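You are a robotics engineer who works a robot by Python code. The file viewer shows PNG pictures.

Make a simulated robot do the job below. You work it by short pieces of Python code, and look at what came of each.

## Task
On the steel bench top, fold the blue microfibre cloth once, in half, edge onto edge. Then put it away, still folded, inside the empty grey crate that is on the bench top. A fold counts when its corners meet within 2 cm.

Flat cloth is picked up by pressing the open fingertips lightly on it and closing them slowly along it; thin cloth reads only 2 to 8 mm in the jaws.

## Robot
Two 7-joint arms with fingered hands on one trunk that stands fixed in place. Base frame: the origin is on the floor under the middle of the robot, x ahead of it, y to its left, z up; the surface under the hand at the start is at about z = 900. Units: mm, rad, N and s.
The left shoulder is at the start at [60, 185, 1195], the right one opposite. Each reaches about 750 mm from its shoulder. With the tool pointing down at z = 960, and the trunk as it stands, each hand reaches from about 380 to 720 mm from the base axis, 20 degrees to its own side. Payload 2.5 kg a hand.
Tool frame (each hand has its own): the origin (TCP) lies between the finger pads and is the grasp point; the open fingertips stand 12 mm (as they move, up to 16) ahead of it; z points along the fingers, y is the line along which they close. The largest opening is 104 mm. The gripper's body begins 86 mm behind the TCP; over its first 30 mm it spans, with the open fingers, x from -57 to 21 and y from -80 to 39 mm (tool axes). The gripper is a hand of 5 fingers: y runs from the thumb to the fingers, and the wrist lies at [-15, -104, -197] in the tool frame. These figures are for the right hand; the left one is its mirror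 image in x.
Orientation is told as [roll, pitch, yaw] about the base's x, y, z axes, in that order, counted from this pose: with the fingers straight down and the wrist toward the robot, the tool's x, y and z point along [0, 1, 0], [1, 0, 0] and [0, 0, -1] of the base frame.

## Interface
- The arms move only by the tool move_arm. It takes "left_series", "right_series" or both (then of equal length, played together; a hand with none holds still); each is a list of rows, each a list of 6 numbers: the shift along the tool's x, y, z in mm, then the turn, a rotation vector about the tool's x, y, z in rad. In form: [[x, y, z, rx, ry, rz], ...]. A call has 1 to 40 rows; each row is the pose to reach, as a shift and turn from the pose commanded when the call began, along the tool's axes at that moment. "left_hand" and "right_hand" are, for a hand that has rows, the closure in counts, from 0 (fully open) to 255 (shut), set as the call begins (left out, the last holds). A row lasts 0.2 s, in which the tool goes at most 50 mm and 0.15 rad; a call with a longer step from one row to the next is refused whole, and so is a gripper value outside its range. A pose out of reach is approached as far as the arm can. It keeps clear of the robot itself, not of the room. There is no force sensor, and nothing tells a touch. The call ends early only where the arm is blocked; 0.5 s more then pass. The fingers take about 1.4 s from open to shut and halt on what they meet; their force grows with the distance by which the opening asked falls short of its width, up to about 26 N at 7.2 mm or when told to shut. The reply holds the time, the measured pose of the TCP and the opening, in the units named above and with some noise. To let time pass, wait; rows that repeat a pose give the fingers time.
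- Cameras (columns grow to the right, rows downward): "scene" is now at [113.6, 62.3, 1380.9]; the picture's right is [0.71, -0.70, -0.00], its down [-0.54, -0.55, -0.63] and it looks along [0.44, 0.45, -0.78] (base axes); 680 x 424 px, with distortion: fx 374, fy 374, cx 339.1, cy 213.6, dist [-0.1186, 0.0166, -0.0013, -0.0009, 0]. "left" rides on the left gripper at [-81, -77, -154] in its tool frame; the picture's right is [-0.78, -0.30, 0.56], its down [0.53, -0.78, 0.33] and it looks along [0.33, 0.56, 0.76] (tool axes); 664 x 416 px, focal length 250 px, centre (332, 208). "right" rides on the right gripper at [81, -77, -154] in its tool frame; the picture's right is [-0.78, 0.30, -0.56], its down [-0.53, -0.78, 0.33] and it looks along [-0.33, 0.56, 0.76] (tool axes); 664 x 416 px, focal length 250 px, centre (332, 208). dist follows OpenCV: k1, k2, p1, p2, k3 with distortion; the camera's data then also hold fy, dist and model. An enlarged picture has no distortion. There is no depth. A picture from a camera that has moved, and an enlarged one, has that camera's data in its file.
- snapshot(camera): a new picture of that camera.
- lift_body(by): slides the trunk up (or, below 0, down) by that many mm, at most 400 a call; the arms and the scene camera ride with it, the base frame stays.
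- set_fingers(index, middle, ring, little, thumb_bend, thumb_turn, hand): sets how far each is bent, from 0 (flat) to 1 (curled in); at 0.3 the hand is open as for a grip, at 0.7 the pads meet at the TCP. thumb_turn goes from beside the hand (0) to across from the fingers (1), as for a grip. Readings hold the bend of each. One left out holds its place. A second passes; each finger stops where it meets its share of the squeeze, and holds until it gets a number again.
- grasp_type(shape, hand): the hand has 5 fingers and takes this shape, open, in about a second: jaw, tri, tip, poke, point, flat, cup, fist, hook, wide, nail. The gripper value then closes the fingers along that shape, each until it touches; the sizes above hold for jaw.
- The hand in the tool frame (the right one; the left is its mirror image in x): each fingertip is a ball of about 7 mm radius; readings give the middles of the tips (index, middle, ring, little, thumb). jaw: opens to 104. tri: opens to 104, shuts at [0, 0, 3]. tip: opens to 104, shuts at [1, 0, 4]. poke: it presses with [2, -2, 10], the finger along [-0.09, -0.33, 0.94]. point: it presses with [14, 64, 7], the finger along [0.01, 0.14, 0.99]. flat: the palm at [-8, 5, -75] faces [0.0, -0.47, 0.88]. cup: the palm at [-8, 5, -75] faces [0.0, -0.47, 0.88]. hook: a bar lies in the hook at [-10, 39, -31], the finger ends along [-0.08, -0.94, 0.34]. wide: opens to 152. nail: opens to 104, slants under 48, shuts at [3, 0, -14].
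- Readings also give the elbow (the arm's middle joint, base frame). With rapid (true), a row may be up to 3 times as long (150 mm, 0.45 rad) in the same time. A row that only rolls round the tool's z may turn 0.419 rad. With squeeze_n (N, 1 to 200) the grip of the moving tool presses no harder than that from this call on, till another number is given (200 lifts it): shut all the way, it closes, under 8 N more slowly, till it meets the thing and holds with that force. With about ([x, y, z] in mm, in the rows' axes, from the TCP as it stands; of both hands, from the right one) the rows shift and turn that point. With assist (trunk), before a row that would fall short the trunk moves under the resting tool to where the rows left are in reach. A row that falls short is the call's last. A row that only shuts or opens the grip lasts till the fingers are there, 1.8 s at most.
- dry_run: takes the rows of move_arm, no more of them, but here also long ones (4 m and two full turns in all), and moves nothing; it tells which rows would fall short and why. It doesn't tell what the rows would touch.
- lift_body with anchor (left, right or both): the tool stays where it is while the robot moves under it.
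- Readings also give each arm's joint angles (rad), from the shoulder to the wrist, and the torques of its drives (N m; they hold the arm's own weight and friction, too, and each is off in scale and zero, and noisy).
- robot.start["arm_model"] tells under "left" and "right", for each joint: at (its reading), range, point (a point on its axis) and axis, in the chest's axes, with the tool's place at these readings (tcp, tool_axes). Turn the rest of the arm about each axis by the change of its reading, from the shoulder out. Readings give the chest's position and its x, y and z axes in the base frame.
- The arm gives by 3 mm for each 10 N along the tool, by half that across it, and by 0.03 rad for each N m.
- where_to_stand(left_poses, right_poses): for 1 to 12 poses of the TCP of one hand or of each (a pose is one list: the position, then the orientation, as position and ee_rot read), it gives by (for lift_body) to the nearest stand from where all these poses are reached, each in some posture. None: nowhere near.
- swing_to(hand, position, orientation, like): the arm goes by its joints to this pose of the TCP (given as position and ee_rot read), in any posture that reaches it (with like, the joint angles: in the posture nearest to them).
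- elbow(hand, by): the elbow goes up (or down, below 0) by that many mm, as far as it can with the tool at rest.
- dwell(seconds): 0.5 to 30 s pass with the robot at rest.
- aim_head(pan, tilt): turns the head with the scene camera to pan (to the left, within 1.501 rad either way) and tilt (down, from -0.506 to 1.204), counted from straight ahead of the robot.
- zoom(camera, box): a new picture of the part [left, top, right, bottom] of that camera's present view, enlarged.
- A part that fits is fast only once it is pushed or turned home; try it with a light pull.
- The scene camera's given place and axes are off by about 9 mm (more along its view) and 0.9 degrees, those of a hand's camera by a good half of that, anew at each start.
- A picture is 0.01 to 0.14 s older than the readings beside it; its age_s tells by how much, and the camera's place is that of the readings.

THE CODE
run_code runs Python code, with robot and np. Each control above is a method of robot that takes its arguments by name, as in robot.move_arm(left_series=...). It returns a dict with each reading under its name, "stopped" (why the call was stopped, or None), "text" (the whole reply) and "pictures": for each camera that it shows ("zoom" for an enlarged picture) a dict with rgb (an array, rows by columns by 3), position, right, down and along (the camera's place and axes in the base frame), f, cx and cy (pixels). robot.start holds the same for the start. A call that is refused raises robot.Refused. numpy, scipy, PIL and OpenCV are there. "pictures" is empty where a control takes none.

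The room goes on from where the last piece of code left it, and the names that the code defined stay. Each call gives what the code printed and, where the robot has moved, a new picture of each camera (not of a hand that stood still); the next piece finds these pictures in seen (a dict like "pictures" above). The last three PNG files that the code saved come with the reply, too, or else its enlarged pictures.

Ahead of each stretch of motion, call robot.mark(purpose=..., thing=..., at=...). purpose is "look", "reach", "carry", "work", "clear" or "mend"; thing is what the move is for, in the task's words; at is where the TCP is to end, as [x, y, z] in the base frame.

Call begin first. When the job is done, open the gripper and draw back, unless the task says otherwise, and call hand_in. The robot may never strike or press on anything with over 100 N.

Request:
begin()

```text
The code runs in /workdir/runs/start0.
t: 0.0
left_position: [357.8, 309.5, 1138.0]
left_ee_rot: [-0.002, 0.001, 0.002]
left_grip_width: 103.3
left_shape: jaw
left_bend: [0.3, 0.3, 0.3, 0.3, 0.3, 0.97]
left_fingertips: [[-5.5, 57.9, 3.0], [11.3, 59.4, 4.1], [28.8, 59.7, 0.1], [42.9, 56.9, -18.9], [-0.3, -58.7, 1.3]]
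left_joint angles: [0.394, 1.525, 0.274, 2.203, 1.546, -1.614, 0.621]
left_joint torques: [4.71, 4.28, 4.6, -2.37, -0.62, 0.68, 0.15]
left_elbow: [83.2, 454.0, 1194.6]
right_position: [486.6, -33.5, 1168.9]
right_ee_rot: [0.001, 0.003, 0.001]
right_grip_width: 103.9
right_shape: jaw
right_bend: [0.3, 0.3, 0.3, 0.3, 0.3, 0.97]
right_fingertips: [[5.9, 58.2, 3.6], [-11.0, 59.0, 4.7], [-28.3, 59.2, -0.9], [-42.9, 57.3, -19.3], [0.1, -60.3, 1.9]]
right_joint angles: [1.857, 0.414, -1.297, 1.649, -1.892, 1.712, -1.974]
right_joint torques: [9.7, 0.02, 4.1, -0.96, -0.8, -0.2, -0.09]
right_elbow: [301.3, -277.9, 1268.4]
trunk travel left (down, up): [-750.0, 100.0]
chest position: [3.9, 1.4, 1195.0]
chest axes: [[1.0, 0.0002, -0.0032], [-0.0002, 1.0, -0.0015], [0.0032, 0.0015, 1.0]]
head pan, tilt: [0.794, 0.885]
at 0 s; pictures: scene, right, left
```

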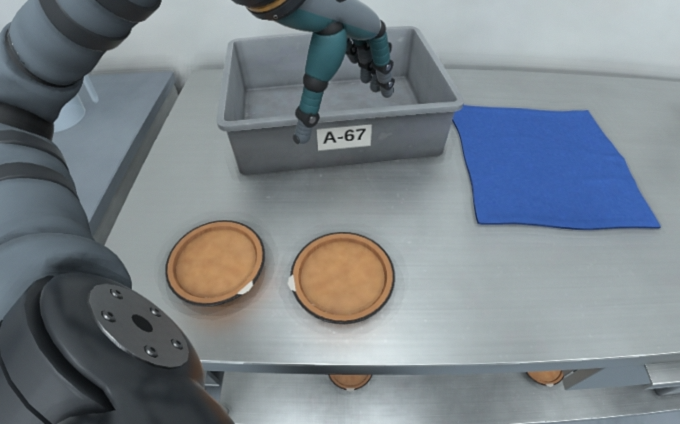

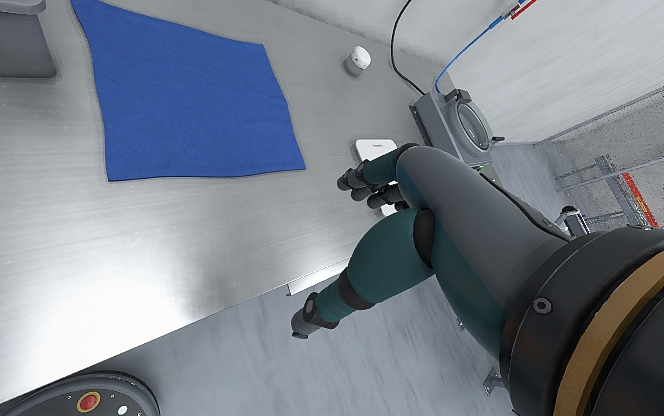

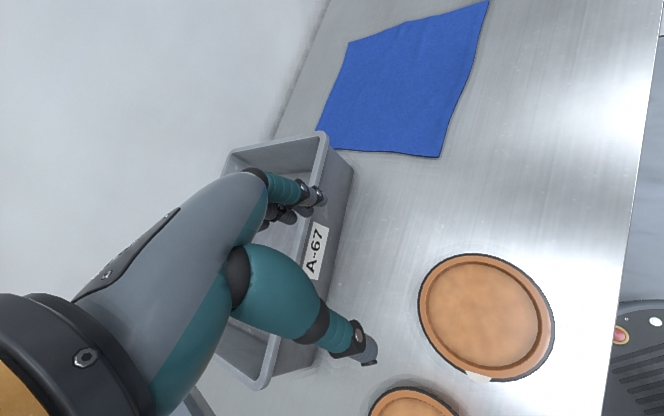

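```python
import json
s=robot.start
print(s.keys())
for k,v in s['pictures'].items():
    print(k,{a:(b if a!='rgb' else b.shape) for a,b in v.items()})
print(json.dumps(s['arm_model'],default=str)[:3000])
z=robot.zoom(camera='scene',box=[430,80,680,240])
print(z['text'])
print({a:(b if a!='rgb' else b.shape) for a,b in z['pictures']['zoom'].items()})
```

```text
dict_keys(['stopped', 'text', 't', 'left_position', 'left_ee_rot', 'left_grip_width', 'left_shape', 'left_bend', 'left_fingertips', 'left_joint angles', 'left_joint torques', 'left_elbow', 'right_position', 'right_ee_rot', 'right_grip_width', 'right_shape', 'right_bend', 'right_fingertips', 'right_joint angles', 'right_joint torques', 'right_elbow', 'trunk travel left (down, up)', 'chest position', 'chest axes', 'head pan, tilt', 'pictures', 'arm_model'])
scene {'position': array([ 113.6,   62.3, 1380.9]), 'right': array([ 0.7134, -0.7008, -0.0012]), 'down': array([-0.5441, -0.5528, -0.6312]), 'along': array([ 0.4416,  0.451 , -0.7756]), 'f': 374.0, 'cx': 339.1, 'cy': 213.6, 'fy': 374.0, 'dist': array([-0.1186,  0.0166, -0.0013, -0.0009,  0.    ]), 'model': 'radial', 'age_s': 0.038, 'rgb': (424, 680, 3)}
right {'position': array([ 407.7,   48.2, 1322.3]), 'right': array([ 0.2977, -0.7751,  0.5573]), 'down': array([-0.7763, -0.5363, -0.3313]), 'along': array([ 0.5557, -0.334 , -0.7614]), 'f': 249.8, 'cx': 332.0, 'cy': 208.0, 'age_s': 0.028, 'rgb': (416, 664, 3)}
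left {'position': array([ 280.7,  229.5, 1291.9]), 'right': array([-0.2941, -0.7776, -0.5558]), 'down': array([-0.7783,  0.5324, -0.3329]), 'along': array([ 0.5548,  0.3347, -0.7618]), 'f': 249.8, 'cx': 332.0, 'cy': 208.0, 'age_s': 0.021, 'rgb': (416, 664, 3)}
{"left": {"at": [0.3941, 1.52507, 0.27437, 2.20295, 1.54619, -1.61373, 0.62099], "range": [[-1.15192, 2.96706], [-0.40143, 2.56563], [-2.56563, 2.56563], [0.03491, 2.51327], [-2.86234, 2.86234], [-2.00713, 2.00713], [-3.00197, 3.00197]], "point": [[56.2, 123.0, 0.3], [56.2, 183.2, 0.4], [57.6, 264.1, -2.9], [76.6, 453.2, 1.9], [136.8, 422.0, 51.5], [244.5, 321.2, 142.7], [277.9, 321.4, 98.9]], "axis": [[0.0, -1.0, -0.0015], [0.9221, -0.0006, 0.3869], [-0.0177, -0.999, 0.0406], [0.6219, -0.0428, -0.7819], [-0.6212, 0.5811, -0.5258], [-0.4615, -0.8135, -0.3539], [-0.6062, -0.0021, 0.7953]], "slides": [false, false, false, false, false, false, false], "tcp": [350.1, 306.7, -54.0], "tool_axes": [[-0.0016, 1.0, 0.0015], [1.0, 0.0016, 0.0055], [0.0055, 0.0015, -1.0]]}, "right": {"at": [1.85773, 0.41382, -1.29608, 1.65003, -1.89194, 1.71252, -1.97432], "range": [[-1.15192, 2.96706], [-0.40143, 2.56563], [-2.56563, 2.56563], [0.03491, 2.51327], [-2.86234, 2.86234], [-2.00713, 2.00713], [-3.00197, 3.00197]], "point": [[56.2, -126.6, 0.0], [56.2, -186.8, -0.1], [127.2, -219.4, 21.0], [298.9, -277.9, 77.9], [335.0, -210.2, 112.2], [373.7, -52.5, 172.9], [407.0, -52.3, 129.2]], "axis": [[0.0, -1.0, -0.0015], [0.2861, 0.0014, -0.9582], [0.8773, -0.4025, 0.2614], [-0.3799, -0.2496, 0.8907], [0.2229, 0.9098, 0.3501], [-0.732, 0.3933, -0.5563], [0.6059, 0.0024, -0.7956]], "slides": [false, false, false, false, false, false, false], "tcp": [479.1, -36.9, -23.7], "tool_axes": [[-0.0009, 1.0, 0.0023], [1.0, 0.0008, 0.0051], [0.0051,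 0.0023, -1.0]]}}
2.29 times; it has an f, cx and cy of its own
{'position': array([ 113.6,   62.3, 1380.9]), 'right': array([ 0.7134, -0.7008, -0.0012]), 'down': array([-0.5441, -0.5528, -0.6312]), 'along': array([ 0.4416,  0.451 , -0.7756]), 'f': 854.8, 'cx': -209.6, 'cy': 350.4, 'age_s': 0.038, 'rgb': (423, 680, 3)}
at 0 s; pictures: 002_zoom.png
```

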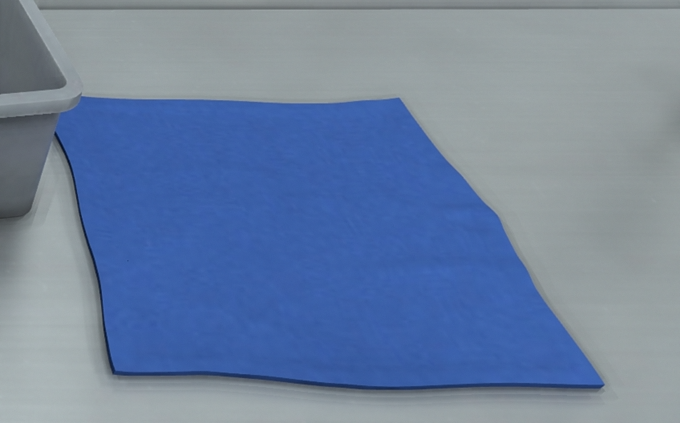

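```python
import cv2
from PIL import Image, ImageDraw
from scipy.spatial.transform import Rotation as Rot
np.set_printoptions(precision=1,suppress=True,linewidth=150)
def ray(p,u,v):
    if 'dist' in p and p.get('dist') is not None:
        K=np.array([[p['f'],0,p['cx']],[0,p.get('fy',p['f']),p['cy']],[0,0,1.]])
        x,y=cv2.undistortPointsIter(np.array([[[u,v]]],float),K,np.array(p['dist'],float),None,None,(3,100,1e-9))[0,0]
    else:
        x=(u-p['cx'])/p['f'];y=(v-p['cy'])/p['f']
    d=np.array(p['right'])*x+np.array(p['down'])*y+np.array(p['along'])
    return np.array(p['position'],float),d/np.linalg.norm(d)
def onz(p,u,v,z):
    o,d=ray(p,u,v);return o+d*(z-o[2])/d[2]
def tri(obs):
    A=np.zeros((3,3));b=np.zeros(3);rs=[]
    for p,u,v in obs:
        o,d=ray(p,u,v);M=np.eye(3)-np.outer(d,d);A+=M;b+=M@o;rs.append((o,M))
    X=np.linalg.solve(A,b)
    return X,[round(float(np.linalg.norm(M@(X-o))),1) for o,M in rs]
def proj(p,X):
    d=np.array(X,float)-np.array(p['position'])
    c=np.array([d@p['right'],d@p['down'],d@p['along']])
    if 'dist' in p and p.get('dist') is not None:
        K=np.array([[p['f'],0,p['cx']],[0,p.get('fy',p['f']),p['cy']],[0,0,1.]])
        return cv2.projectPoints(c.reshape(1,3),np.zeros(3),np.zeros(3),K,np.array(p['dist'],float))[0].ravel()
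    return np.array([p['cx']+p['f']*c[0]/c[2],p['cy']+p['f']*c[1]/c[2]])
def zoom(cam,box,name=None):
    p=robot.zoom(camera=cam,box=box)['pictures']['zoom']
    if name: Image.fromarray(p['rgb']).save(name)
    return p
zs=z['pictures']['zoom']
zr=zoom('right',[0,0,330,207],'zr.png')
zl=zoom('left',[210,0,530,200],'zl.png')
zc=zoom('scene',[200,10,490,190],'zc.png')
```

```text
at 0 s; pictures: zr.png, zl.png, zc.png
```

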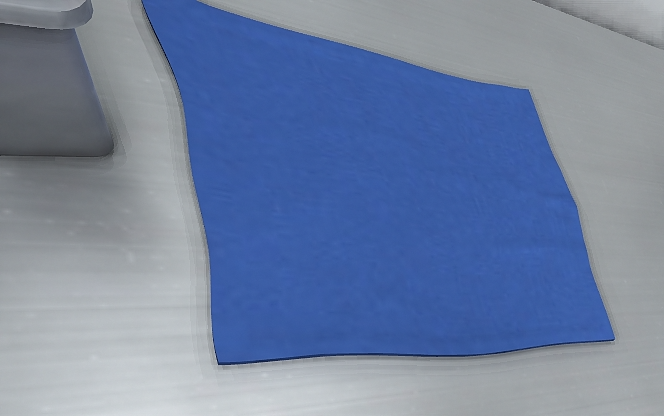

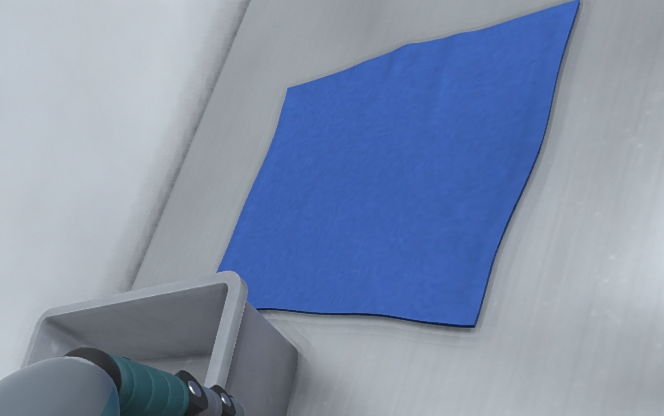

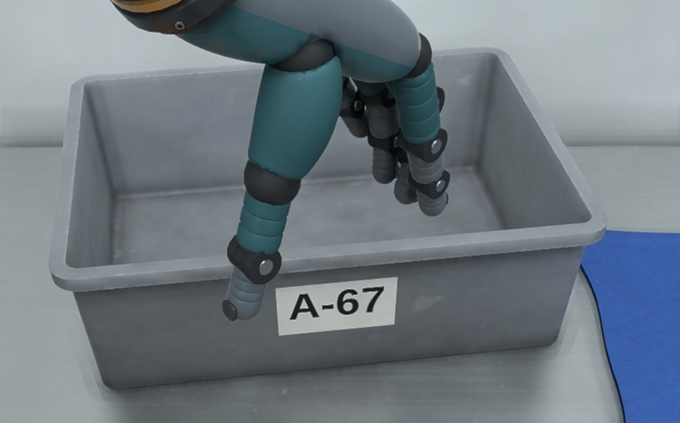

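```python
P=s['pictures']
C={'NL':[(zs,113,371),(zr,218,362),(zl,474,325)],
'NR':[(zs,604,385),(zr,614,338),(zl,579,0)],
'FR':[(zs,399,98),(zr,528,89),(zl,288,88)]}
for k,o in C.items():
    print(k,tri(o),[onz(p,u,v,902) for p,u,v in o], tri(o[1:]),tri(o[:2]))
print('FLish',onz(zs,82,97,902),onz(zs,55,131,902),onz(zr,141,0,902),onz(zr,197,0,902),onz(zl,217,271,902))
print('rim NR',tri([(zc,600,222),(zl,238,277)]))
print('rim FR',tri([(zc,499,52),(zl,44,313)]))
print('rim NL',tri([(zc,56,272),(P['left'],260,386)]))
print('base NR',tri([(zc,553,342),(zl,298,354),(zr,112,153)]))
print('base NL',onz(zc,106,387,900))
for zz in (1000,1020,1040):
    print(zz,[onz(zc,u,v,zz) for u,v in [(56,272),(600,222),(499,52),(76,79)]])
print('table edge',[onz(P['scene'],u,v,900) for u,v in [(210,362),(450,365),(670,353)]])
print('table back',[onz(P['scene'],u,v,900) for u,v in [(200,69),(480,69),(670,80)]])
print('plates',[onz(P['scene'],u,v,915) for u,v in [(215,262),(342,277)]])
print('right stuff',[onz(P['right'],u,v,900) for u,v in [(352,70),(355,143),(412,108),(288,285),(150,350)]])
```

```text
NL (array([533.7, 180.9, 902.5]), [13.9, 10.8, 6.5]) [array([535.9, 167.1, 902. ]), array([536.9, 192.3, 902. ]), array([527.8, 185. , 902. ])] (array([531.4, 187.8, 904.6]), [5.3, 5.3]) (array([528.7, 175.2, 917. ]), [11.5, 11.5])
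NR (array([772.5, -61.7, 892.9]), [20.2, 16.4, 4.5]) [array([769.4, -80. , 902. ]), array([762.4, -42.9, 902. ]), array([756.6, -49.9, 902. ])] (array([750.4, -42.6, 911.2]), [3.9, 3.9]) (array([746.7, -57. , 919. ]), [17.7, 17.7])
FR (array([988.8, 173.7, 909. ]), [21.0, 11.8, 10.4]) [array([1014.6,  155.9,  902. ]), array([998.3, 188. , 902. ]), array([989. , 181.9, 902. ])] (array([984.7, 183.7, 907.9]), [3.4, 3.4]) (array([864.3, 148.4, 989.4]), [10.8, 10.8])
FLish [801.8 367.9 902. ] [739.2 355.6 902. ] [757.4 411.7 902. ] [792.8 398.  902. ] [794.2 370.3 902. ]
rim NR (array([661.2, 319.3, 993.8]), [9.4, 9.4])
rim FR (array([1041.8,  693.9,  889.4]), [9.2, 9.2])
rim NL (array([ 306.9,  520.7, 1032. ]), [0.4, 0.4])
base NR (array([626.1, 321.6, 900.2]), [13.3, 11.3, 8.3])
base NL [324.9 535.2 900. ]
1000 [array([ 324.7,  563.4, 1000. ]), array([ 667.2,  315.6, 1000. ]), array([ 847.3,  556.5, 1000. ]), array([ 507.2,  810.5, 1000. ])]
1020 [array([ 313.6,  537.1, 1020. ]), array([ 638.2,  302.3, 1020. ]), array([ 808.8,  530.5, 1020. ]), array([ 486.5,  771.2, 1020. ])]
1040 [array([ 302.6,  510.8, 1040. ]), array([ 609.1,  289. , 1040. ]), array([ 770.3,  504.6, 1040. ]), array([ 465.8,  731.9, 1040. ])]
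table edge [array([ 96.4, 282.6, 900. ]), array([313.6,  64.4, 900. ]), array([ 540.8, -163.4,  900. ])]
table back [array([467.4, 927.8, 900. ]), array([975.6, 428.4, 900. ]), array([1379.7,   35.5,  900. ])]
plates [array([184.1, 395.8, 915. ]), array([300.7, 247.7, 915. ])]
right stuff [array([1205.5,  -30.7,  900. ]), array([ 939.1, -131.7,  900. ]), array([1309.7, -296.5,  900. ]), array([ 523.6, -111.1,  900. ]), array([375.8,  25.1, 900. ])]
at 0 s; pictures: none, as the robot has not moved
```

```python
R0=np.array([[0,1,0],[1,0,0],[0,0,-1.]]).T
def Rof(rpy): return Rot.from_euler('xyz',rpy).as_matrix()@R0
def rpyof(R): return Rot.from_matrix(R@R0.T).as_euler('xyz')
def tips(r,h):
    R=Rof(r[h+'_ee_rot']);return np.array(r[h+'_position'])+np.array(r[h+'_fingertips'])@R.T
def draw(p,pts,name,rad=7):
    im=Image.fromarray(p['rgb']).convert('RGB');d=ImageDraw.Draw(im)
    for X in pts:
        u,v=proj(p,X);r=rad*p['f']/((np.array(X)-p['position'])@p['along'])
        d.ellipse([u-r,v-r,u+r,v+r],outline=(255,0,0))
        print(name,np.round([u,v,r],1))
    im.save(name)
a1=zoom('scene',[280,65,410,150]);draw(a1,tips(s,'left'),'a1.png')
a2=zoom('right',[220,150,460,350]);draw(a2,tips(s,'right'),'a2.png')
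a3=zoom('left',[230,170,470,380]);draw(a3,tips(s,'left'),'a3.png')
```

```text
a1.png [502.3 137.6  29. ]
a1.png [454.8 111.8  28.4]
a1.png [404.7  69.1  28.1]
a1.png [357.9 -20.3  28.7]
a1.png [121.  338.8  32.9]
a2.png [343.4  88.3  16.4]
a2.png [371.5 109.4  15.9]
a2.png [408.7 125.9  15.8]
a2.png [462.7 133.6  16.6]
a2.png [256.6 390.1  23.4]
a3.png [272.6  45.7  15.8]
a3.png [245.3  64.6  15.3]
a3.png [211.8  81.5  15.1]
a3.png [160.5  89.5  15.9]
a3.png [356.7 329.7  22.3]
at 0 s; pictures: a1.png, a2.png, a3.png
```

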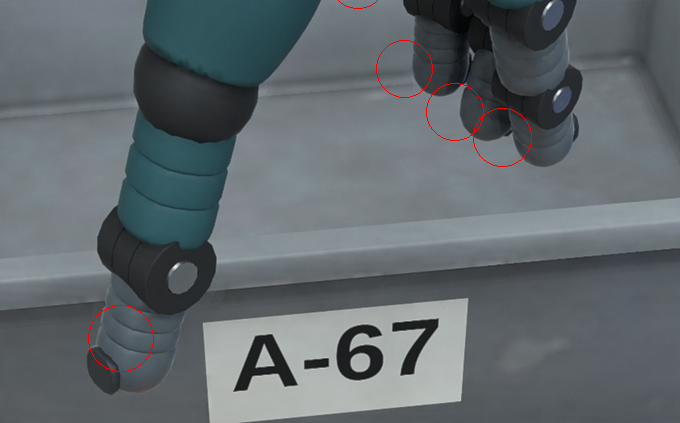

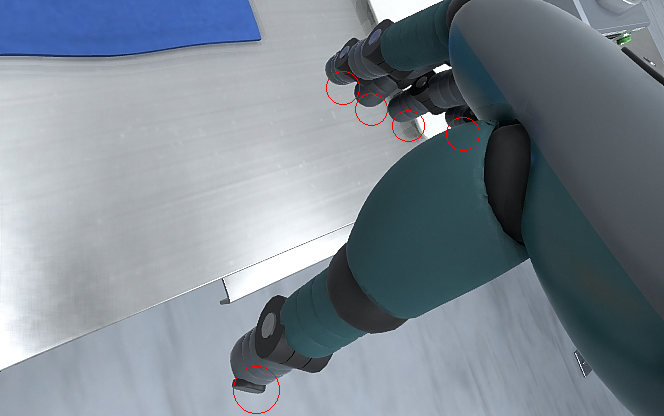

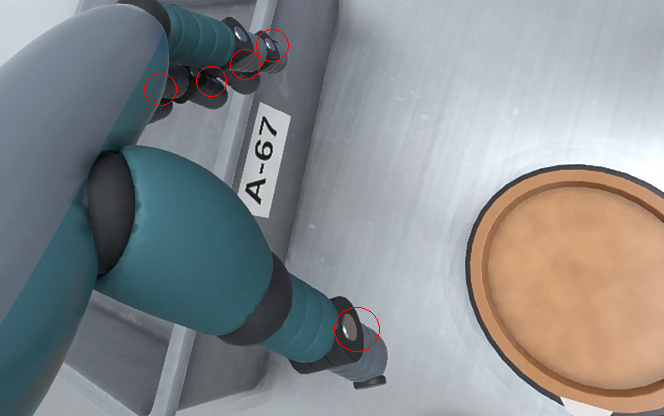

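```python
b1=zoom('left',[280,215,360,290],'b1.png')
b2=zoom('left',[405,245,565,390],'b2.png')
b3=zoom('scene',[270,220,420,330],'b3.png')
```

```text
at 0 s; pictures: b1.png, b2.png, b3.png
```

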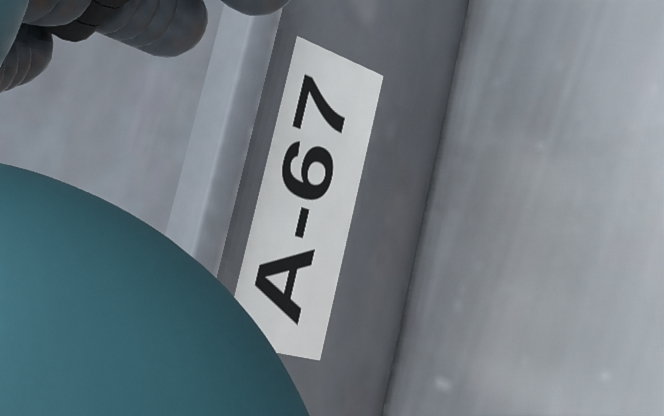

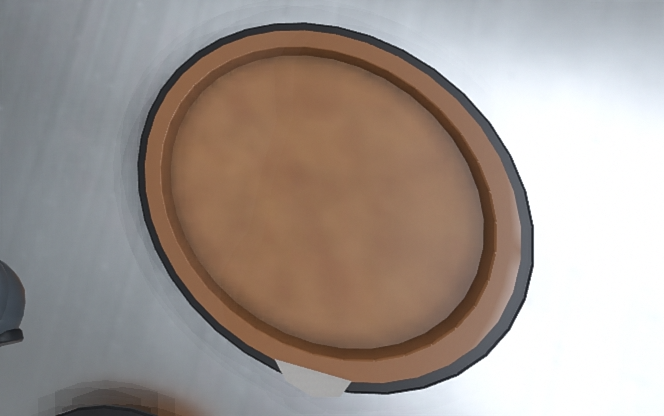

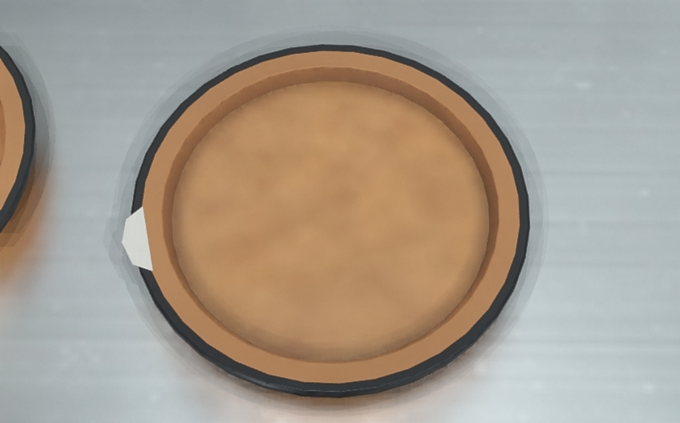

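```python
robot.mark(purpose='look',thing='blue microfibre cloth',at=[358,310,1138])
r1=robot.aim_head(pan=0.36,tilt=0.80)
print(r1['text'])
```

```text
t: 1.3
left_position: [357.6, 309.6, 1137.7]
left_ee_rot: [-0.002, 0.001, 0.002]
left_grip_width: 103.3
left_shape: jaw
left_bend: [0.3, 0.3, 0.3, 0.3, 0.3, 0.97]
left_fingertips: [[-5.5, 57.9, 3.0], [11.3, 59.4, 4.1], [28.8, 59.7, 0.1], [42.9, 56.9, -18.9], [-0.3, -58.7, 1.3]]
left_joint angles: [0.394, 1.52, 0.276, 2.203, 1.545, -1.62, 0.62]
left_joint torques: [4.59, 4.22, 4.63, -2.45, -0.61, 0.77, 0.16]
left_elbow: [79.3, 457.1, 1195.2]
right_position: [486.6, -33.8, 1168.6]
right_ee_rot: [-0.001, 0.003, -0.001]
right_grip_width: 103.9
right_shape: jaw
right_bend: [0.3, 0.3, 0.3, 0.3, 0.3, 0.97]
right_fingertips: [[5.9, 58.2, 3.6], [-11.0, 59.0, 4.7], [-28.3, 59.2, -0.9], [-42.9, 57.3, -19.3], [0.1, -60.3, 1.9]]
right_joint angles: [1.857, 0.414, -1.297, 1.649, -1.892, 1.714, -1.974]
right_joint torques: [9.61, -0.34, 4.09, -0.89, -0.8, -0.16, -0.12]
right_elbow: [301.3, -277.9, 1268.4]
trunk travel left (down, up): [-750.0, 100.0]
chest position: [3.9, 1.4, 1195.0]
chest axes: [[1.0, 0.0, -0.0032], [0.0, 1.0, -0.0015], [0.0032, 0.0015, 1.0]]
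head pan, tilt: [0.36, 0.798]
at 1 s; pictures: scene
```

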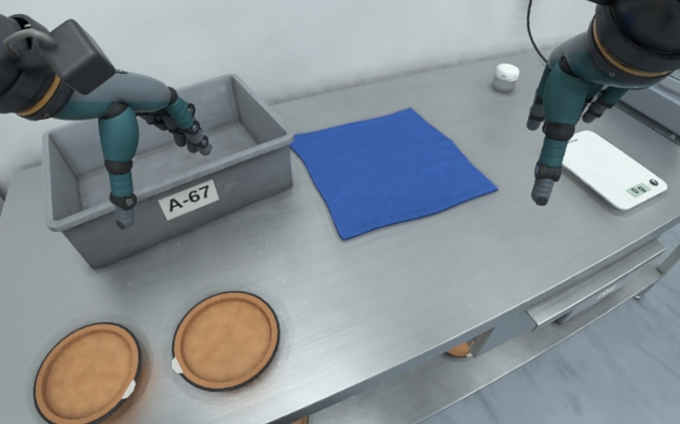

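```python
S2=seen['scene']
print({a:(b if a!='rgb' else b.shape) for a,b in S2.items()})
c1=zoom('scene',[90,120,260,240]);draw(c1,tips(r1,'left'),'c1.png')
c2=zoom('scene',[480,55,680,215]);draw(c2,tips(r1,'right'),'c2.png')
c3=zoom('scene',[270,95,510,245],'c3.png')
```

```text
{'position': array([ 138.4,   33.6, 1388.4]), 'right': array([ 0.4, -0.9,  0. ]), 'down': array([-0.7, -0.3, -0.7]), 'along': array([ 0.7,  0.2, -0.7]), 'f': 374.0, 'cx': 339.1, 'cy': 213.6, 'fy': 374.0, 'dist': array([-0.1,  0. , -0. , -0. ,  0. ]), 'model': 'radial', 'age_s': 0.033, 'rgb': (424, 680, 3)}
c1.png [460.7 102.9  20.3]
c1.png [423.4  93.2  20. ]
c1.png [378.8  73.1  19.9]
c1.png [322.1  22.3  20.5]
c1.png [202.7 321.1  24.6]
c2.png [162.1 203.3  14.7]
c2.png [199.2 211.4  14.8]
c2.png [243.7 207.9  15.1]
c2.png [296.9 180.1  15.8]
c2.png [169.3 359.5  18.3]
at 1 s; pictures: c1.png, c2.png, c3.png
```

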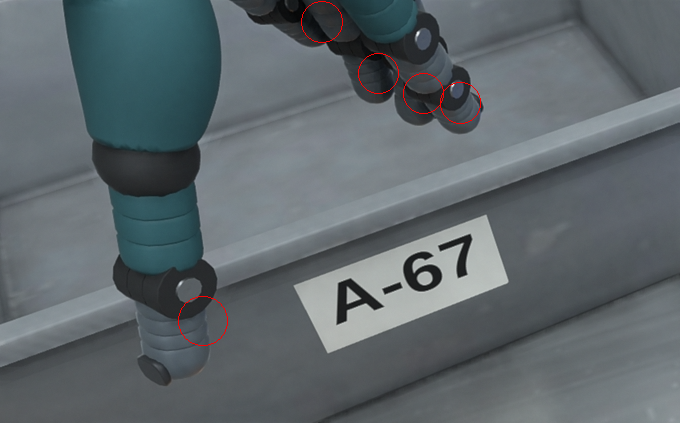

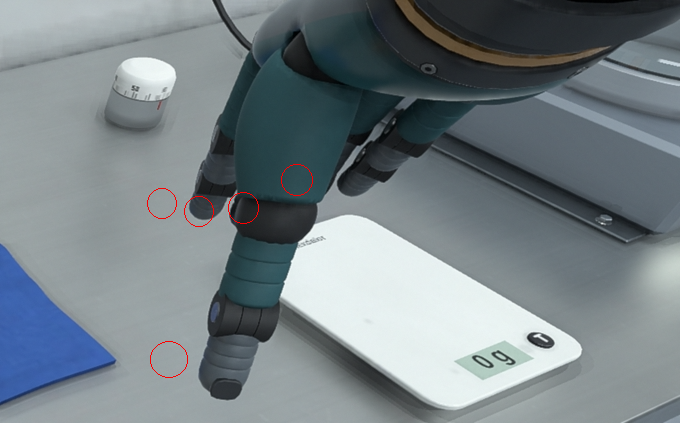

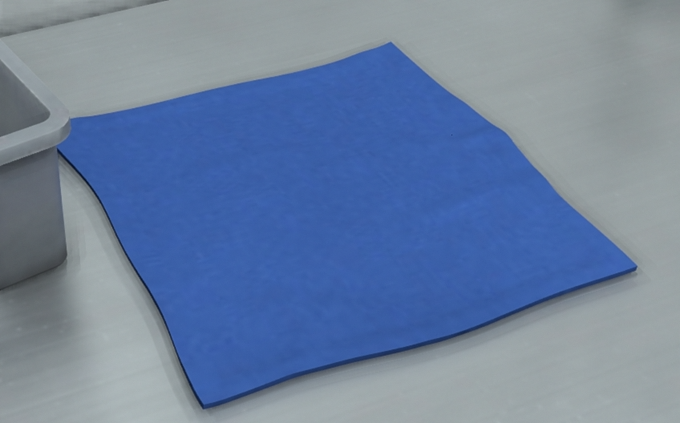

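```python
c4=zoom('scene',[25,65,315,275],'c4.png')
c5=zoom('right',[270,30,470,310],'c5.png')
c6=zoom('scene',[490,220,680,350],'c6.png')
```

```text
at 1 s; pictures: c4.png, c5.png, c6.png
```

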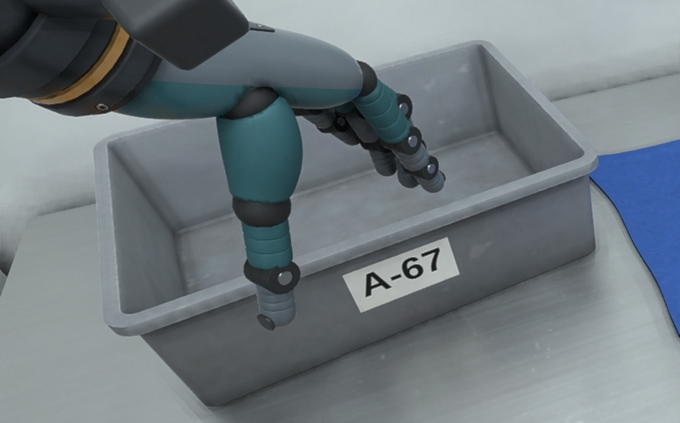

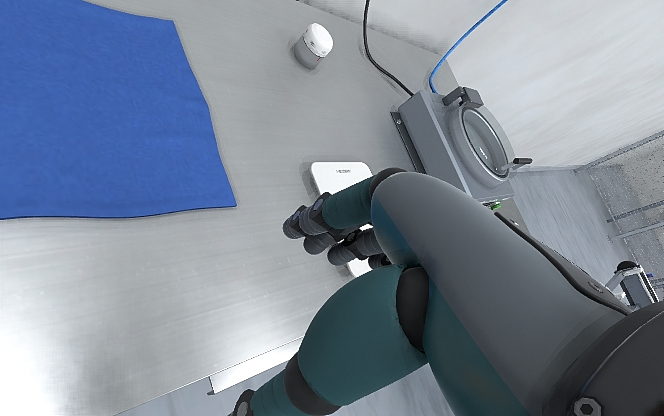

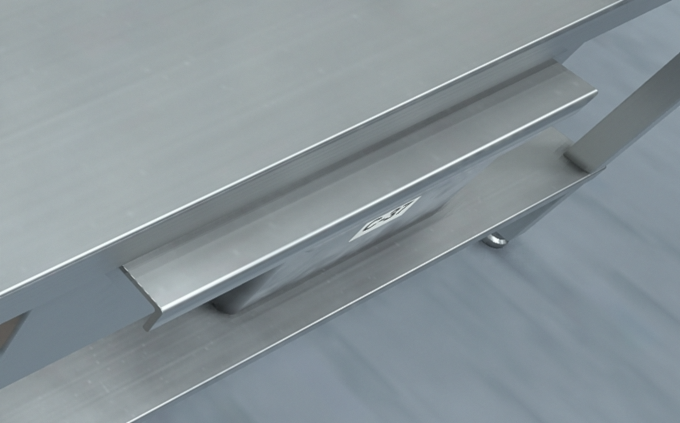

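```python
from scipy.optimize import least_squares
def corr(p,e):
    B=np.array([p['right'],p['down'],p['along']]).T
    U,_,Vt=np.linalg.svd(B);B=U@Vt
    B2=B@Rot.from_rotvec(e[3:]).as_matrix()
    q=dict(p);q['position']=np.array(p['position'])+B@e[:3];q['right'],q['down'],q['along']=B2.T
    return q
TL=tips(s,'left');TR=tips(s,'right')
known=[('scene',a1,542,137,TL[0]),('scene',a1,488,113,TL[1]),('scene',a1,440,69,TL[2]),('scene',a1,135,360,TL[4]),
('right',a2,341,69,TR[0]),('right',a2,370,92,TR[1]),('right',a2,403,107,TR[2]),('right',a2,253,368,TR[4]),
('left',a3,272,58,TL[0]),('left',a3,245,79,TL[1]),('left',a3,212,94,TL[2]),('left',a3,364,358,TL[4]),
('scene',c1,461,113,TL[0]),('scene',c1,417,105,TL[1]),('scene',c1,373,83,TL[2]),('scene',c1,177,350,TL[4]),
('scene',c2,204,205,TR[0]),('scene',c2,353,181,TR[3]),('scene',c2,223,375,TR[4])]
feat={'NL':[('scene',zs,113,370),('right',zr,218,361),('left',zl,474,325),('scene',c3,202,404)],
'NR':[('scene',zs,604,384),('right',zr,614,338),('left',zl,579,0),('scene',c3,637,266)],
'FR':[('scene',zs,399,98),('right',zr,528,89),('left',zl,288,88),('scene',c3,391,42)],
'kink':[('scene',zs,498,216),('right',zr,577,207),('left',zl,405,45),('scene',c3,506,133)],
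'labTR':[('scene',a1,468,298),('left',b1,297,37),('scene',c1,486,215)],
'labBR':[('scene',a1,461,401),('left',b1,383,76),('scene',c1,508,283)],
'labBL':[('left',b1,320,360),('scene',c1,328,353)],
'tab1':[('scene',b3,143,207),('left',b2,276,359)],
'tab2':[('scene',b3,152,271),('left',b2,350,381)],
'timer':[('scene',c2,147,70),('right',c5,321,38)],
'drawer':[('scene',c6,160,310),('right',a2,229,302)],
}
names=list(feat);cams=['scene','left','right']
def fit(extra=None):
    X0=[tri([(p,u,v) for c,p,u,v in feat[n]])[0] for n in feat]
    def res(x):
        E={c:np.r_[x[6*i:6*i+3],x[6*i+3:6*i+6]/1000] for i,c in enumerate(cams)}
        out=[]
        for c in cams:
            sp,sr=(6,0.010) if c=='scene' else (3.5,0.006)
            out+=list(E[c][:3]/sp)+list(E[c][3:]/sr)
        for c,p,u,v,X in known:
            q=corr(p,E[c]);dist=np.linalg.norm(X-q['position'])
            out+=list((proj(q,X)-[u,v])/p['f']*dist/1.2)
        for i,n in enumerate(feat):
            X=x[18+3*i:21+3*i]
            for c,p,u,v in feat[n]:
                q=corr(p,E[c]);out+=list((proj(q,X)-[u,v])/p['f']/0.0018)
        zc_=[x[18+3*list(feat).index(n)+2] for n in ('NL','NR','FR')]
        out+=[(zc_[0]-zc_[1])/1,(zc_[0]-zc_[2])/1]
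        return np.array(out)
    o=least_squares(res,np.r_[np.zeros(18),np.ravel(X0)],loss='soft_l1')
    x=o.x
    E={c:np.r_[x[6*i:6*i+3],x[6*i+3:6*i+6]/1000] for i,c in enumerate(cams)}
    cov=np.linalg.inv(o.jac.T@o.jac)
    for c in cams: print(c,E[c][:3],E[c][3:]*1000)
    for i,n in enumerate(feat): print(n,x[18+3*i:21+3*i],np.sqrt(np.diag(cov))[18+3*i:21+3*i])
    print(o.fun)
    return E
E=fit()
```

```text
scene [-0.9 -8.  23.6] [ -0.1 -13.6   0.1]
left [-0.7 -5.4  4.1] [ 1.6 -0.3 11.6]
right [0.7 6.7 0.1] [-4.1  2.9 -0.3]
NL [530.6 185.  904.5] [2.3 1.1 3. ]
NR [752.7 -48.9 904.2] [4.  1.6 3.1]
FR [984.1 178.  904.7] [6.5 1.8 3.2]
kink [882.   59.3 902.6] [6.4 1.5 4.1]
labTR [507.3 400.8 988.5] [4.1 3.5 4.7]
labBR [507.4 400.8 943.5] [4.  3.5 5. ]
labBL [434.5 452.7 945.1] [3.5 4.9 6.2]
tab1 [256.2 307.4 924.7] [1.1 1.7 3.6]
tab2 [242.6 286.4 923.5] [1.1 1.5 3.5]
timer [1144.   -30.9  976.5] [46.1  4.7 19.9]
drawer [ 515.6 -148.8  850.1] [2.8 2.1 4.7]
[-0.1 -1.3  3.9 -0.  -1.4  0.  -0.2 -1.5  1.2  0.3 -0.1  1.9  0.2  1.9  0.  -0.7  0.5 -0.   0.   0.1  0.7 -0.6 -0.4 -0.8  0.5 -1.1 -0.3  0.5 -0.6
  0.   0.9  0.6 -0.1 -0.7  0.6  0.2  0.4 -0.5  0.   0.4  0.  -1.  -1.2  0.3  0.3 -0.3 -0.4 -0.   0.4 -0.2  0.   0.3 -0.2 -0.2 -1.1  0.4  1.1  0.5
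 -0.3 -0.  -0.7  0.   0.3  0.6 -0.2  0.   0.1  0.2  0.1 -0.5 -0.8 -0.1  0.2 -0.3  0.2  0.6 -0.5  0.3 -0.2  0.1 -0.1 -0.1  0.1 -1.2  0.9  0.2  0.1
  0.3 -0.   0.1 -0.  -0.3 -0.3  0.2 -0.  -0.   0.   0.1  0.1 -0.  -0.   0.1  0.1 -0.   0.4  0.1 -0.1  0.2  0.3  0.1 -0.1  0.2  0.2 -0.  -0.2 -0.1
 -0.3  0.   0.3  0.1  0.3 -0.2]
at 1 s; pictures: none, as the robot has not moved
```

```python
def cs(p,c='scene'): return corr(p,E[c])
def projN(p,X):
    d=X-np.array(p['position']);x=d@p['right'];y=d@p['down'];w=d@p['along']
    w=np.where(w>1,w,np.nan);x=x/w;y=y/w
    if p.get('dist') is not None:
        k1,k2,p1,p2,k3=p['dist'];r2=x*x+y*y;f=1+k1*r2+k2*r2*r2+k3*r2**3
        x,y=x*f+2*p1*x*y+p2*(r2+2*x*x),y*f+p1*(r2+2*y*y)+2*p2*x*y
    return p['cx']+p['f']*x,p['cy']+p.get('fy',p['f'])*y
def ortho(p,name,z=903,xr=(200,1050),yr=(-350,850),sc=0.8,pts=(),grid=100):
    H=int((xr[1]-xr[0])*sc);W=int((yr[1]-yr[0])*sc)
    xs=xr[1]-np.arange(H)/sc;ys=yr[1]-np.arange(W)/sc
    X=np.stack(list(np.meshgrid(xs,ys,indexing='ij'))+[np.full((H,W),z)],-1)
    u,v=projN(p,X)
    im=cv2.remap(np.ascontiguousarray(p['rgb']),np.nan_to_num(u,nan=-9).astype('f4'),np.nan_to_num(v,nan=-9).astype('f4'),cv2.INTER_CUBIC)
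    I=Image.fromarray(im);d=ImageDraw.Draw(I,'RGBA')
    for x in range(int(np.ceil(xr[0]/grid))*grid,int(xr[1]),grid):
        d.line([0,(xr[1]-x)*sc,W,(xr[1]-x)*sc],fill=(255,255,0,70));d.text((2,(xr[1]-x)*sc),str(x),fill=(255,255,0,255))
    for y in range(int(np.ceil(yr[0]/grid))*grid,int(yr[1]),grid):
        d.line([(yr[1]-y)*sc,0,(yr[1]-y)*sc,H],fill=(255,255,0,70));d.text(((yr[1]-y)*sc,2),str(y),fill=(255,255,0,255))
    for q in pts:
        a,b=(yr[1]-q[1])*sc,(xr[1]-q[0])*sc;d.ellipse([a-3,b-3,a+3,b+3],outline=(255,0,0,255))
    if name: I.save(name)
    return im
ortho(cs(S2),'o1.png')
k4=cs(c4);kc=cs(zc);kl=cs(zl,'left');kr=cs(zr,'right')
print('rimNR',tri([(k4,597,160),(kc,604,222),(kl,238,273)]))
print('rimNL',tri([(kc,52,274),(k4,108,328),(cs(P['left'],'left'),260,388)]))
print('baseNR',onz(k4,594,252,901),onz(kc,555,342,901),onz(kr,113,153,901),onz(kl,298,354,901))
print('baseNL',onz(k4,208,406,901),onz(kc,106,387,901))
print('floor FL',onz(k4,175,231,904),onz(kc,113,198,904),'floor FR',onz(k4,497,131,904),onz(kc,478,165,904))
for zz in (1015,1025,1035):
    print(zz,'outer',[onz(k4,u,v,zz)[:2] for u,v in [(106,331),(601,160),(486,38),(92,142)]],'inner',[onz(k4,u,v,zz)[:2] for u,v in [(122,315),(585,157),(479,43),(106,145)]])
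k2=cs(S2)
print('edge',[onz(k2,u,v,901) for u,v in [(280,417),(480,326),(660,225)]])
print('scale',[onz(cs(c2),u,v,915) for u,v in [(440,410),(582,352),(350,213),(280,295)]])
```

```text
rimNR (array([ 622.6,  308.5, 1020.9]), [3.1, 2.9, 0.5])
rimNL (array([ 314.4,  547.5, 1013.7]), [1.8, 2.2, 3.6])
baseNR [620.6 322.3 901. ] [624.3 323.5 901. ] [624.5 321.8 901. ] [618.4 324.  901. ]
baseNL [327.1 544.9 901. ] [326.1 543.8 901. ]
floor FL [488.2 763.8 904. ] [483.6 759.8 904. ] floor FR [783.4 540.5 904. ] [788.1 540.6 904. ]
1015 outer [array([310.1, 546.9]), array([627.6, 305.8]), array([808.9, 545.4]), array([482.5, 784.9])] inner [array([325.6, 550.2]), array([626.8, 322. ]), array([794.7, 546. ]), array([483.5, 767.1])]
1025 outer [array([305.9, 533. ]), array([614.7, 298.5]), array([791. , 531.5]), array([473.6, 764.4])] inner [array([321. , 536.2]), array([613.9, 314.3]), array([777.2, 532.1]), array([474.6, 747.1])]
1035 outer [array([301.7, 519.1]), array([601.7, 291.2]), array([773. , 517.6]), array([464.6, 743.9])] inner [array([316.4, 522.1]), array([601. , 306.5]), array([759.6, 518.2]), array([465.6, 727. ])]
edge [array([246.7, 156.6, 901. ]), array([452. , -50.9, 901. ]), array([ 769.7, -360.9,  901. ])]
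scale [array([ 765.8, -276.6,  915. ]), array([ 878. , -391.5,  915. ]), array([1034.6, -239.7,  915. ]), array([ 874.3, -172.1,  915. ])]
at 1 s; pictures: o1.png
```

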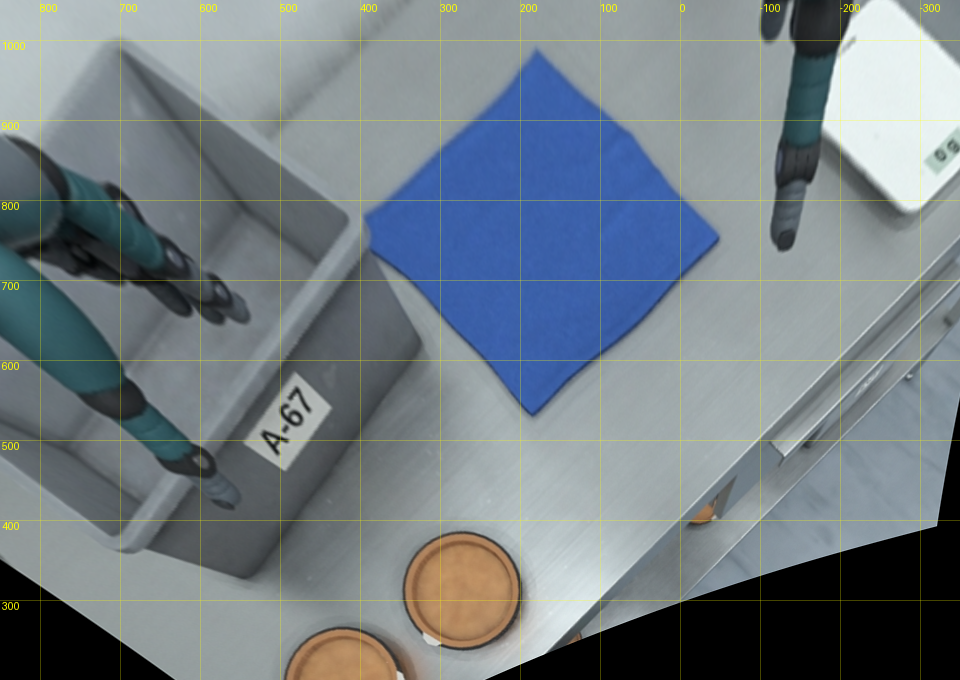

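```python
from scipy.spatial.transform import Slerp
from scipy.interpolate import CubicSpline, PchipInterpolator
D=np.pi/180
def Rh(yaw,tilt=0,roll=0):
    # yaw about base z; tilt>0 swings the fingertips forward (toward tool y); roll about tool y
    return Rot.from_euler('z',yaw*D).as_matrix()@Rot.from_euler('y',-tilt*D).as_matrix()@Rot.from_euler('x',roll*D).as_matrix()@R0
last=r1
cmd={h:(np.array(r1[h+'_position'],float),Rof(r1[h+'_ee_rot'])) for h in('left','right')}
def path(h,wps,n,ease=True,start=None):
    st=start or cmd[h]
    Ps=np.array([st[0]]+[np.array(w[0],float) for w in wps]);Rs=Rot.from_matrix([st[1]]+[w[1] for w in wps])
    seg=np.maximum(np.linalg.norm(np.diff(Ps,axis=0),axis=1),300*(Rs[:-1].inv()*Rs[1:]).magnitude())+1e-3
    t=np.r_[0,np.cumsum(seg)];t/=t[-1]
    k=np.arange(1,n+1)/n
    if ease: k=0.35*k+0.65*(3*k*k-2*k**3)
    k=np.clip(k,0,1)
    pp=PchipInterpolator(t,Ps)(k);rr=Slerp(t,Rs)(k).as_matrix()
    return [(pp[i],rr[i]) for i in range(n)]
def rows(h,poses):
    p0,Rc=cmd[h]
    return [[float(x) for x in np.r_[Rc.T@(p-p0),Rot.from_matrix(Rc.T@R).as_rotvec()]] for p,R in poses]
def show(r):
    print('t',r['t'],'stopped',r['stopped'],'chest',r['chest position'])
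    for h in('left','right'):
        print(h,r[h+'_position'],'err',np.array(r[h+'_position'])-cmd[h][0],'roterr(mrad)',1000*Rot.from_matrix(Rof(r[h+'_ee_rot'])@cmd[h][1].T).as_rotvec(),'w',r[h+'_grip_width'],'elbow',r[h+'_elbow'])
        print('   tipz',tips(r,h)[:,2],'bend',r[h+'_bend'],'q',r[h+'_joint angles'],'tau',r[h+'_joint torques'])
log=[]
def go(L=None,R=None,dry=False,quiet=False,**kw):
    global last
    a={}
    if L is not None:a['left_series']=rows('left',L)
    if R is not None:a['right_series']=rows('right',R)
    if dry:
        r=robot.dry_run(**a);print(r['text']);return r
    r=robot.move_arm(**a,**kw);last=r;log.append(r)
    if L is not None:cmd['left']=L[-1]
    if R is not None:cmd['right']=R[-1]
    if not quiet or r['stopped']: show(r)
    if r['stopped']: print(r['text'])
    return r
RL=Rh(5,-4)
contact=np.array([686,62.,0])
off=RL@np.array([5,59,4.])
pL=contact-off;pL[2]=935
print(pL,off)
LP=path('left',[([520,160,1030],Rh(3,-2)),(pL,RL)],14)
RP=path('right',[([545,-175,1030],Rh(22))],14)
go(LP,RP,dry=True)
print(robot.where_to_stand(left_poses=[list(pL)+list(rpyof(RL)),[532,226,925]+list(rpyof(Rh(22))),[380,180,1080]+list(rpyof(Rh(22)))],right_poses=[[640,-26,925]+list(rpyof(Rh(22))),[590,-45,918]+list(rpyof(Rh(22))),[480,-85,1080]+list(rpyof(Rh(22)))])['text'])
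```

```text
[628.1  51.9 935. ] [57.9 10.1 -8.1]
every row is in reach
left fingertips at the last pose, as now bent (base frame): [[684.0, 51.0, 928.0], [684.0, 68.0, 927.0], [683.0, 85.0, 931.0], [680.0, 100.0, 951.0], [567.0, 47.0, 938.0]]
right fingertips at the last pose, as now bent (base frame): [[596.0, -148.0, 1027.0], [603.0, -164.0, 1026.0], [610.0, -179.0, 1030.0], [613.0, -194.0, 1049.0], [490.0, -198.0, 1028.0]]
by: None
at 1 s; pictures: scene
```

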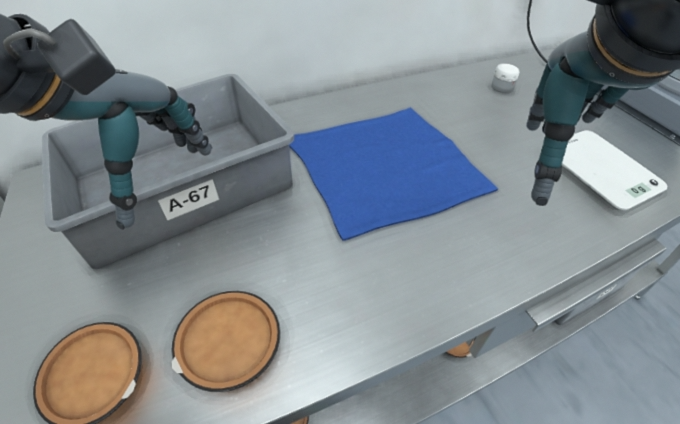

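```python
AM=s['arm_model']
def fk(h,q,chest=None):
    m=AM[h];T=np.eye(4);pts=[]
    for i in range(7):
        p=np.array(m['point'][i]);ax=np.array(m['axis'][i]);ax=ax/np.linalg.norm(ax)
        pts.append((T@np.r_[p,1])[:3])
        Ri=Rot.from_rotvec(ax*(q[i]-m['at'][i])).as_matrix();Ti=np.eye(4);Ti[:3,:3]=Ri;Ti[:3,3]=p-Ri@p;T=T@Ti
    c=np.array(chest if chest is not None else last['chest position']);A=np.array(last['chest axes']).T
    return c+A@(T@np.r_[m['tcp'],1])[:3],A@T[:3,:3]@np.array(m['tool_axes']).T,c+np.array(pts)@A.T
def ik(h,p,R,q0=None,chest=None):
    q0=np.array(q0 if q0 is not None else last[h+'_joint angles']);rg=np.array(AM[h]['range'])
    def f(q):
        a,b,_=fk(h,q,chest);return np.r_[a-p,300*Rot.from_matrix(b@R.T).as_rotvec(),0.5*(q-q0)]
    o=least_squares(f,np.clip(q0,rg[:,0]+.031,rg[:,1]-.031),bounds=(rg[:,0]+.03,rg[:,1]-.03))
    return o.x,np.linalg.norm(o.fun[:6]),fk(h,o.x,chest)[2]
def wts(h,p,R):
    return robot.where_to_stand(**{h+'_poses':[[float(x) for x in list(p)+list(rpyof(R))]]})['text']
for h,p,R in [('left',pL,RL),('left',[532,226,925],Rh(22)),('left',[380,180,1080],Rh(22)),('left',[490,210,918],Rh(22)),('right',[640,-26,925],Rh(22)),('right',[620,-30,925],Rh(22)),('right',[640,-26,925],Rh(22,10)),('right',[590,-45,918],Rh(22)),('right',[480,-85,1080],Rh(22))]:
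    q,e,pts=ik(h,np.array(p,float),R)
    print(h,p,wts(h,p,R),'| ik',round(e,1),np.round(q,2).tolist(),'elbow',pts[3],'wrist',pts[5])
```

```text
left [628.1  51.9 935. ] by: 0.0 | ik 0.0 [1.17, 0.04, -0.82, 0.84, 0.42, -1.31, 0.65] elbow [ 314.4  180.2 1102.2] wrist [ 536.6   58.9 1139.1]
left [532, 226, 925] by: 0.0 | ik 0.0 [0.74, 0.61, -0.62, 1.7, 0.38, -1.58, 0.91] elbow [ 225.7  330.3 1037.9] wrist [ 429.5  200.7 1122.2]
left [380, 180, 1080] by: 0.0 | ik 0.0 [-0.44, 2.38, 0.7, 2.37, 1.47, -1.2, 1.8] elbow [ 161.2  361.4 1373.4] wrist [ 277.4  154.8 1277.2]
left [490, 210, 918] by: 0.0 | ik 0.0 [0.63, 0.65, -0.62, 1.91, 0.36, -1.66, 1.0] elbow [ 204.3  339.2 1025.7] wrist [ 387.5  184.7 1115.2]
right [640, -26, 925] by: None | ik 0.0 [1.37, 0.13, -1.41, 0.72, -1.95, 0.87, -2.89] elbow [ 325.4 -201.8 1143.5] wrist [ 548.8  -79.1 1122.1]
right [620, -30, 925] by: -100.0 | ik 0.0 [1.37, 0.25, -1.46, 0.95, -2.01, 0.9, -2.73] elbow [ 321.7 -231.7 1143. ] wrist [ 528.8  -83.1 1122.1]
right [640, -26, 925] by: -100.0 | ik 0.0 [1.34, 0.3, -1.52, 1.02, -2.15, 0.7, -2.59] elbow [ 317.5 -245.4 1136.6] wrist [ 518.5  -91.3 1101. ]
right [590, -45, 918] by: -100.0 | ik 0.0 [1.35, 0.39, -1.51, 1.21, -2.08, 0.91, -2.58] elbow [ 311.4 -270.3 1141. ] wrist [ 498.8  -98.1 1115.2]
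right [480, -85, 1080] by: 0.0 | ik 0.0 [1.61, 0.75, -1.31, 1.88, -1.89, 1.36, -2.38] elbow [ 271.  -354.6 1208.7] wrist [ 388.8 -138.1 1277.2]
at 1 s; pictures: scene
```

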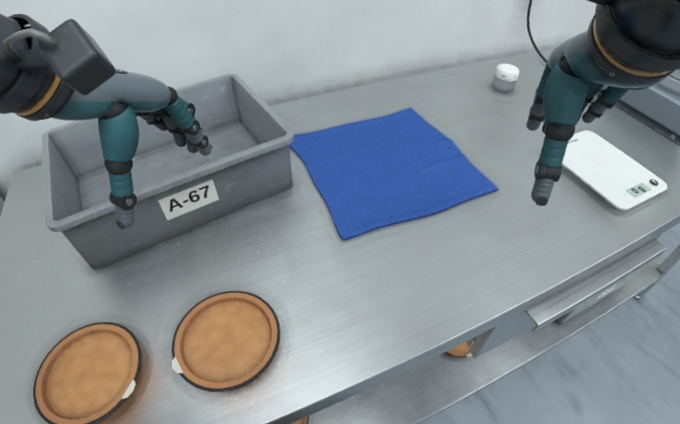

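```python
def dry(h,poses):
    t=robot.dry_run(**{h+'_series':rows(h,poses)})['text'];print(t.split('\n'+h+' fingertips')[0]);
for end in ([620,-30,925],[640,-26,925],[660,-20,925]):
  for tl in (0,10):
    print(end,tl)
    dry('right',[(np.array(p,float),R) for p,R in [([545,-175,1030],Rh(22)),([590,-45,950],Rh(22)),([590,-45,918],Rh(22)),([490,-85,1080],Rh(22)),([570,-55,1020],Rh(22,tl/2)),(end,Rh(22,tl))]])
for p in ([590,-45,918],[620,-30,925],[640,-26,925]):
    print(p,wts('right',p,Rh(22)),wts('left',[p[0],-p[1],p[2]],Rh(-22)))
```

```text
[620, -30, 925] 0
every row is in reach
[620, -30, 925] 10
every row is in reach
[640, -26, 925] 0
every row is in reach
[640, -26, 925] 10
every row is in reach
[660, -20, 925] 0
right hand would fall short: row 6 (row 6: joint 7 at its end (1 is at the shoulder); short by 9.0 mm and 0.0 rad; another posture of the arm reaches the last pose; with assist the robot looks for a place from which the rows are in reach)
[660, -20, 925] 10
every row is in reach
[590, -45, 918] by: -100.0 by: -100.0
[620, -30, 925] by: -100.0 by: -100.0
[640, -26, 925] by: None by: None
at 1 s; pictures: scene
```

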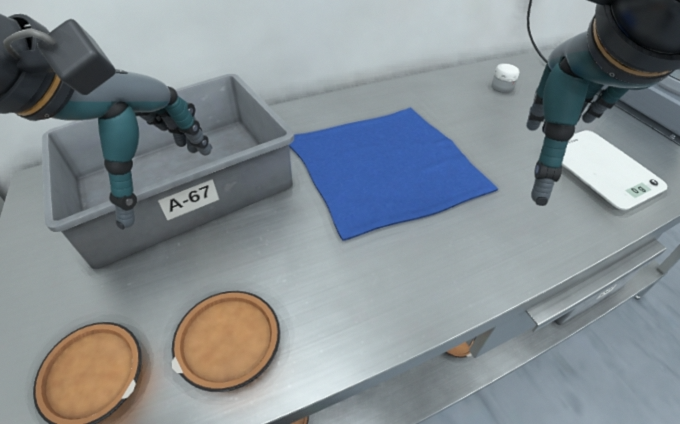

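```python
robot.mark(purpose='reach',thing='blue microfibre cloth',at=[float(x) for x in pL])
r=go(LP,RP,right_hand=125)
print(r['right_fingertips'],r['left_fingertips'])
```

```text
t 5.9 stopped None chest [5.4, -1.0, 1194.6]
left [626.6, 52.2, 935.8] err [-1.5  0.3  0.8] roterr(mrad) [ 2.6 -6.6 -0.4] w 103.5 elbow [317.6, 199.9, 1109.2]
   tipz [929.1 928.  932.  951.2 938.2] bend [0.3, 0.3, 0.3, 0.3, 0.3, 0.97] q [1.206, 0.112, -0.981, 0.92, 0.553, -1.306, 0.749] tau [13.06, -0.13, 3.5, 2.58, -0.67, 0.51, 0.18]
right [544.1, -175.7, 1028.8] err [-0.9 -0.7 -1.2] roterr(mrad) [3.2 0.2 0. ] w 52.5 elbow [245.7, -381.2, 1181.3]
   tipz [1025.3 1024.4 1028.9 1040.4 1025.6] bend [0.5, 0.5, 0.49, 0.5, 0.5, 1.0] q [1.484, 0.878, -1.318, 1.618, -1.847, 1.145, -2.766] tau [9.79, -0.33, 4.79, 0.09, -0.27, -0.62, -0.17]
[[5.7, 33.1, 3.6], [-11.3, 34.5, 4.4], [-27.0, 34.0, -0.1], [-43.7, 36.4, -11.7], [-0.3, -33.9, 3.2]] [[-5.5, 57.9, 3.0], [11.3, 59.4, 4.1], [28.8, 59.7, 0.1], [42.9, 56.9, -18.9], [-0.3, -58.7, 1.3]]
at 6 s; pictures: scene, right, left
```

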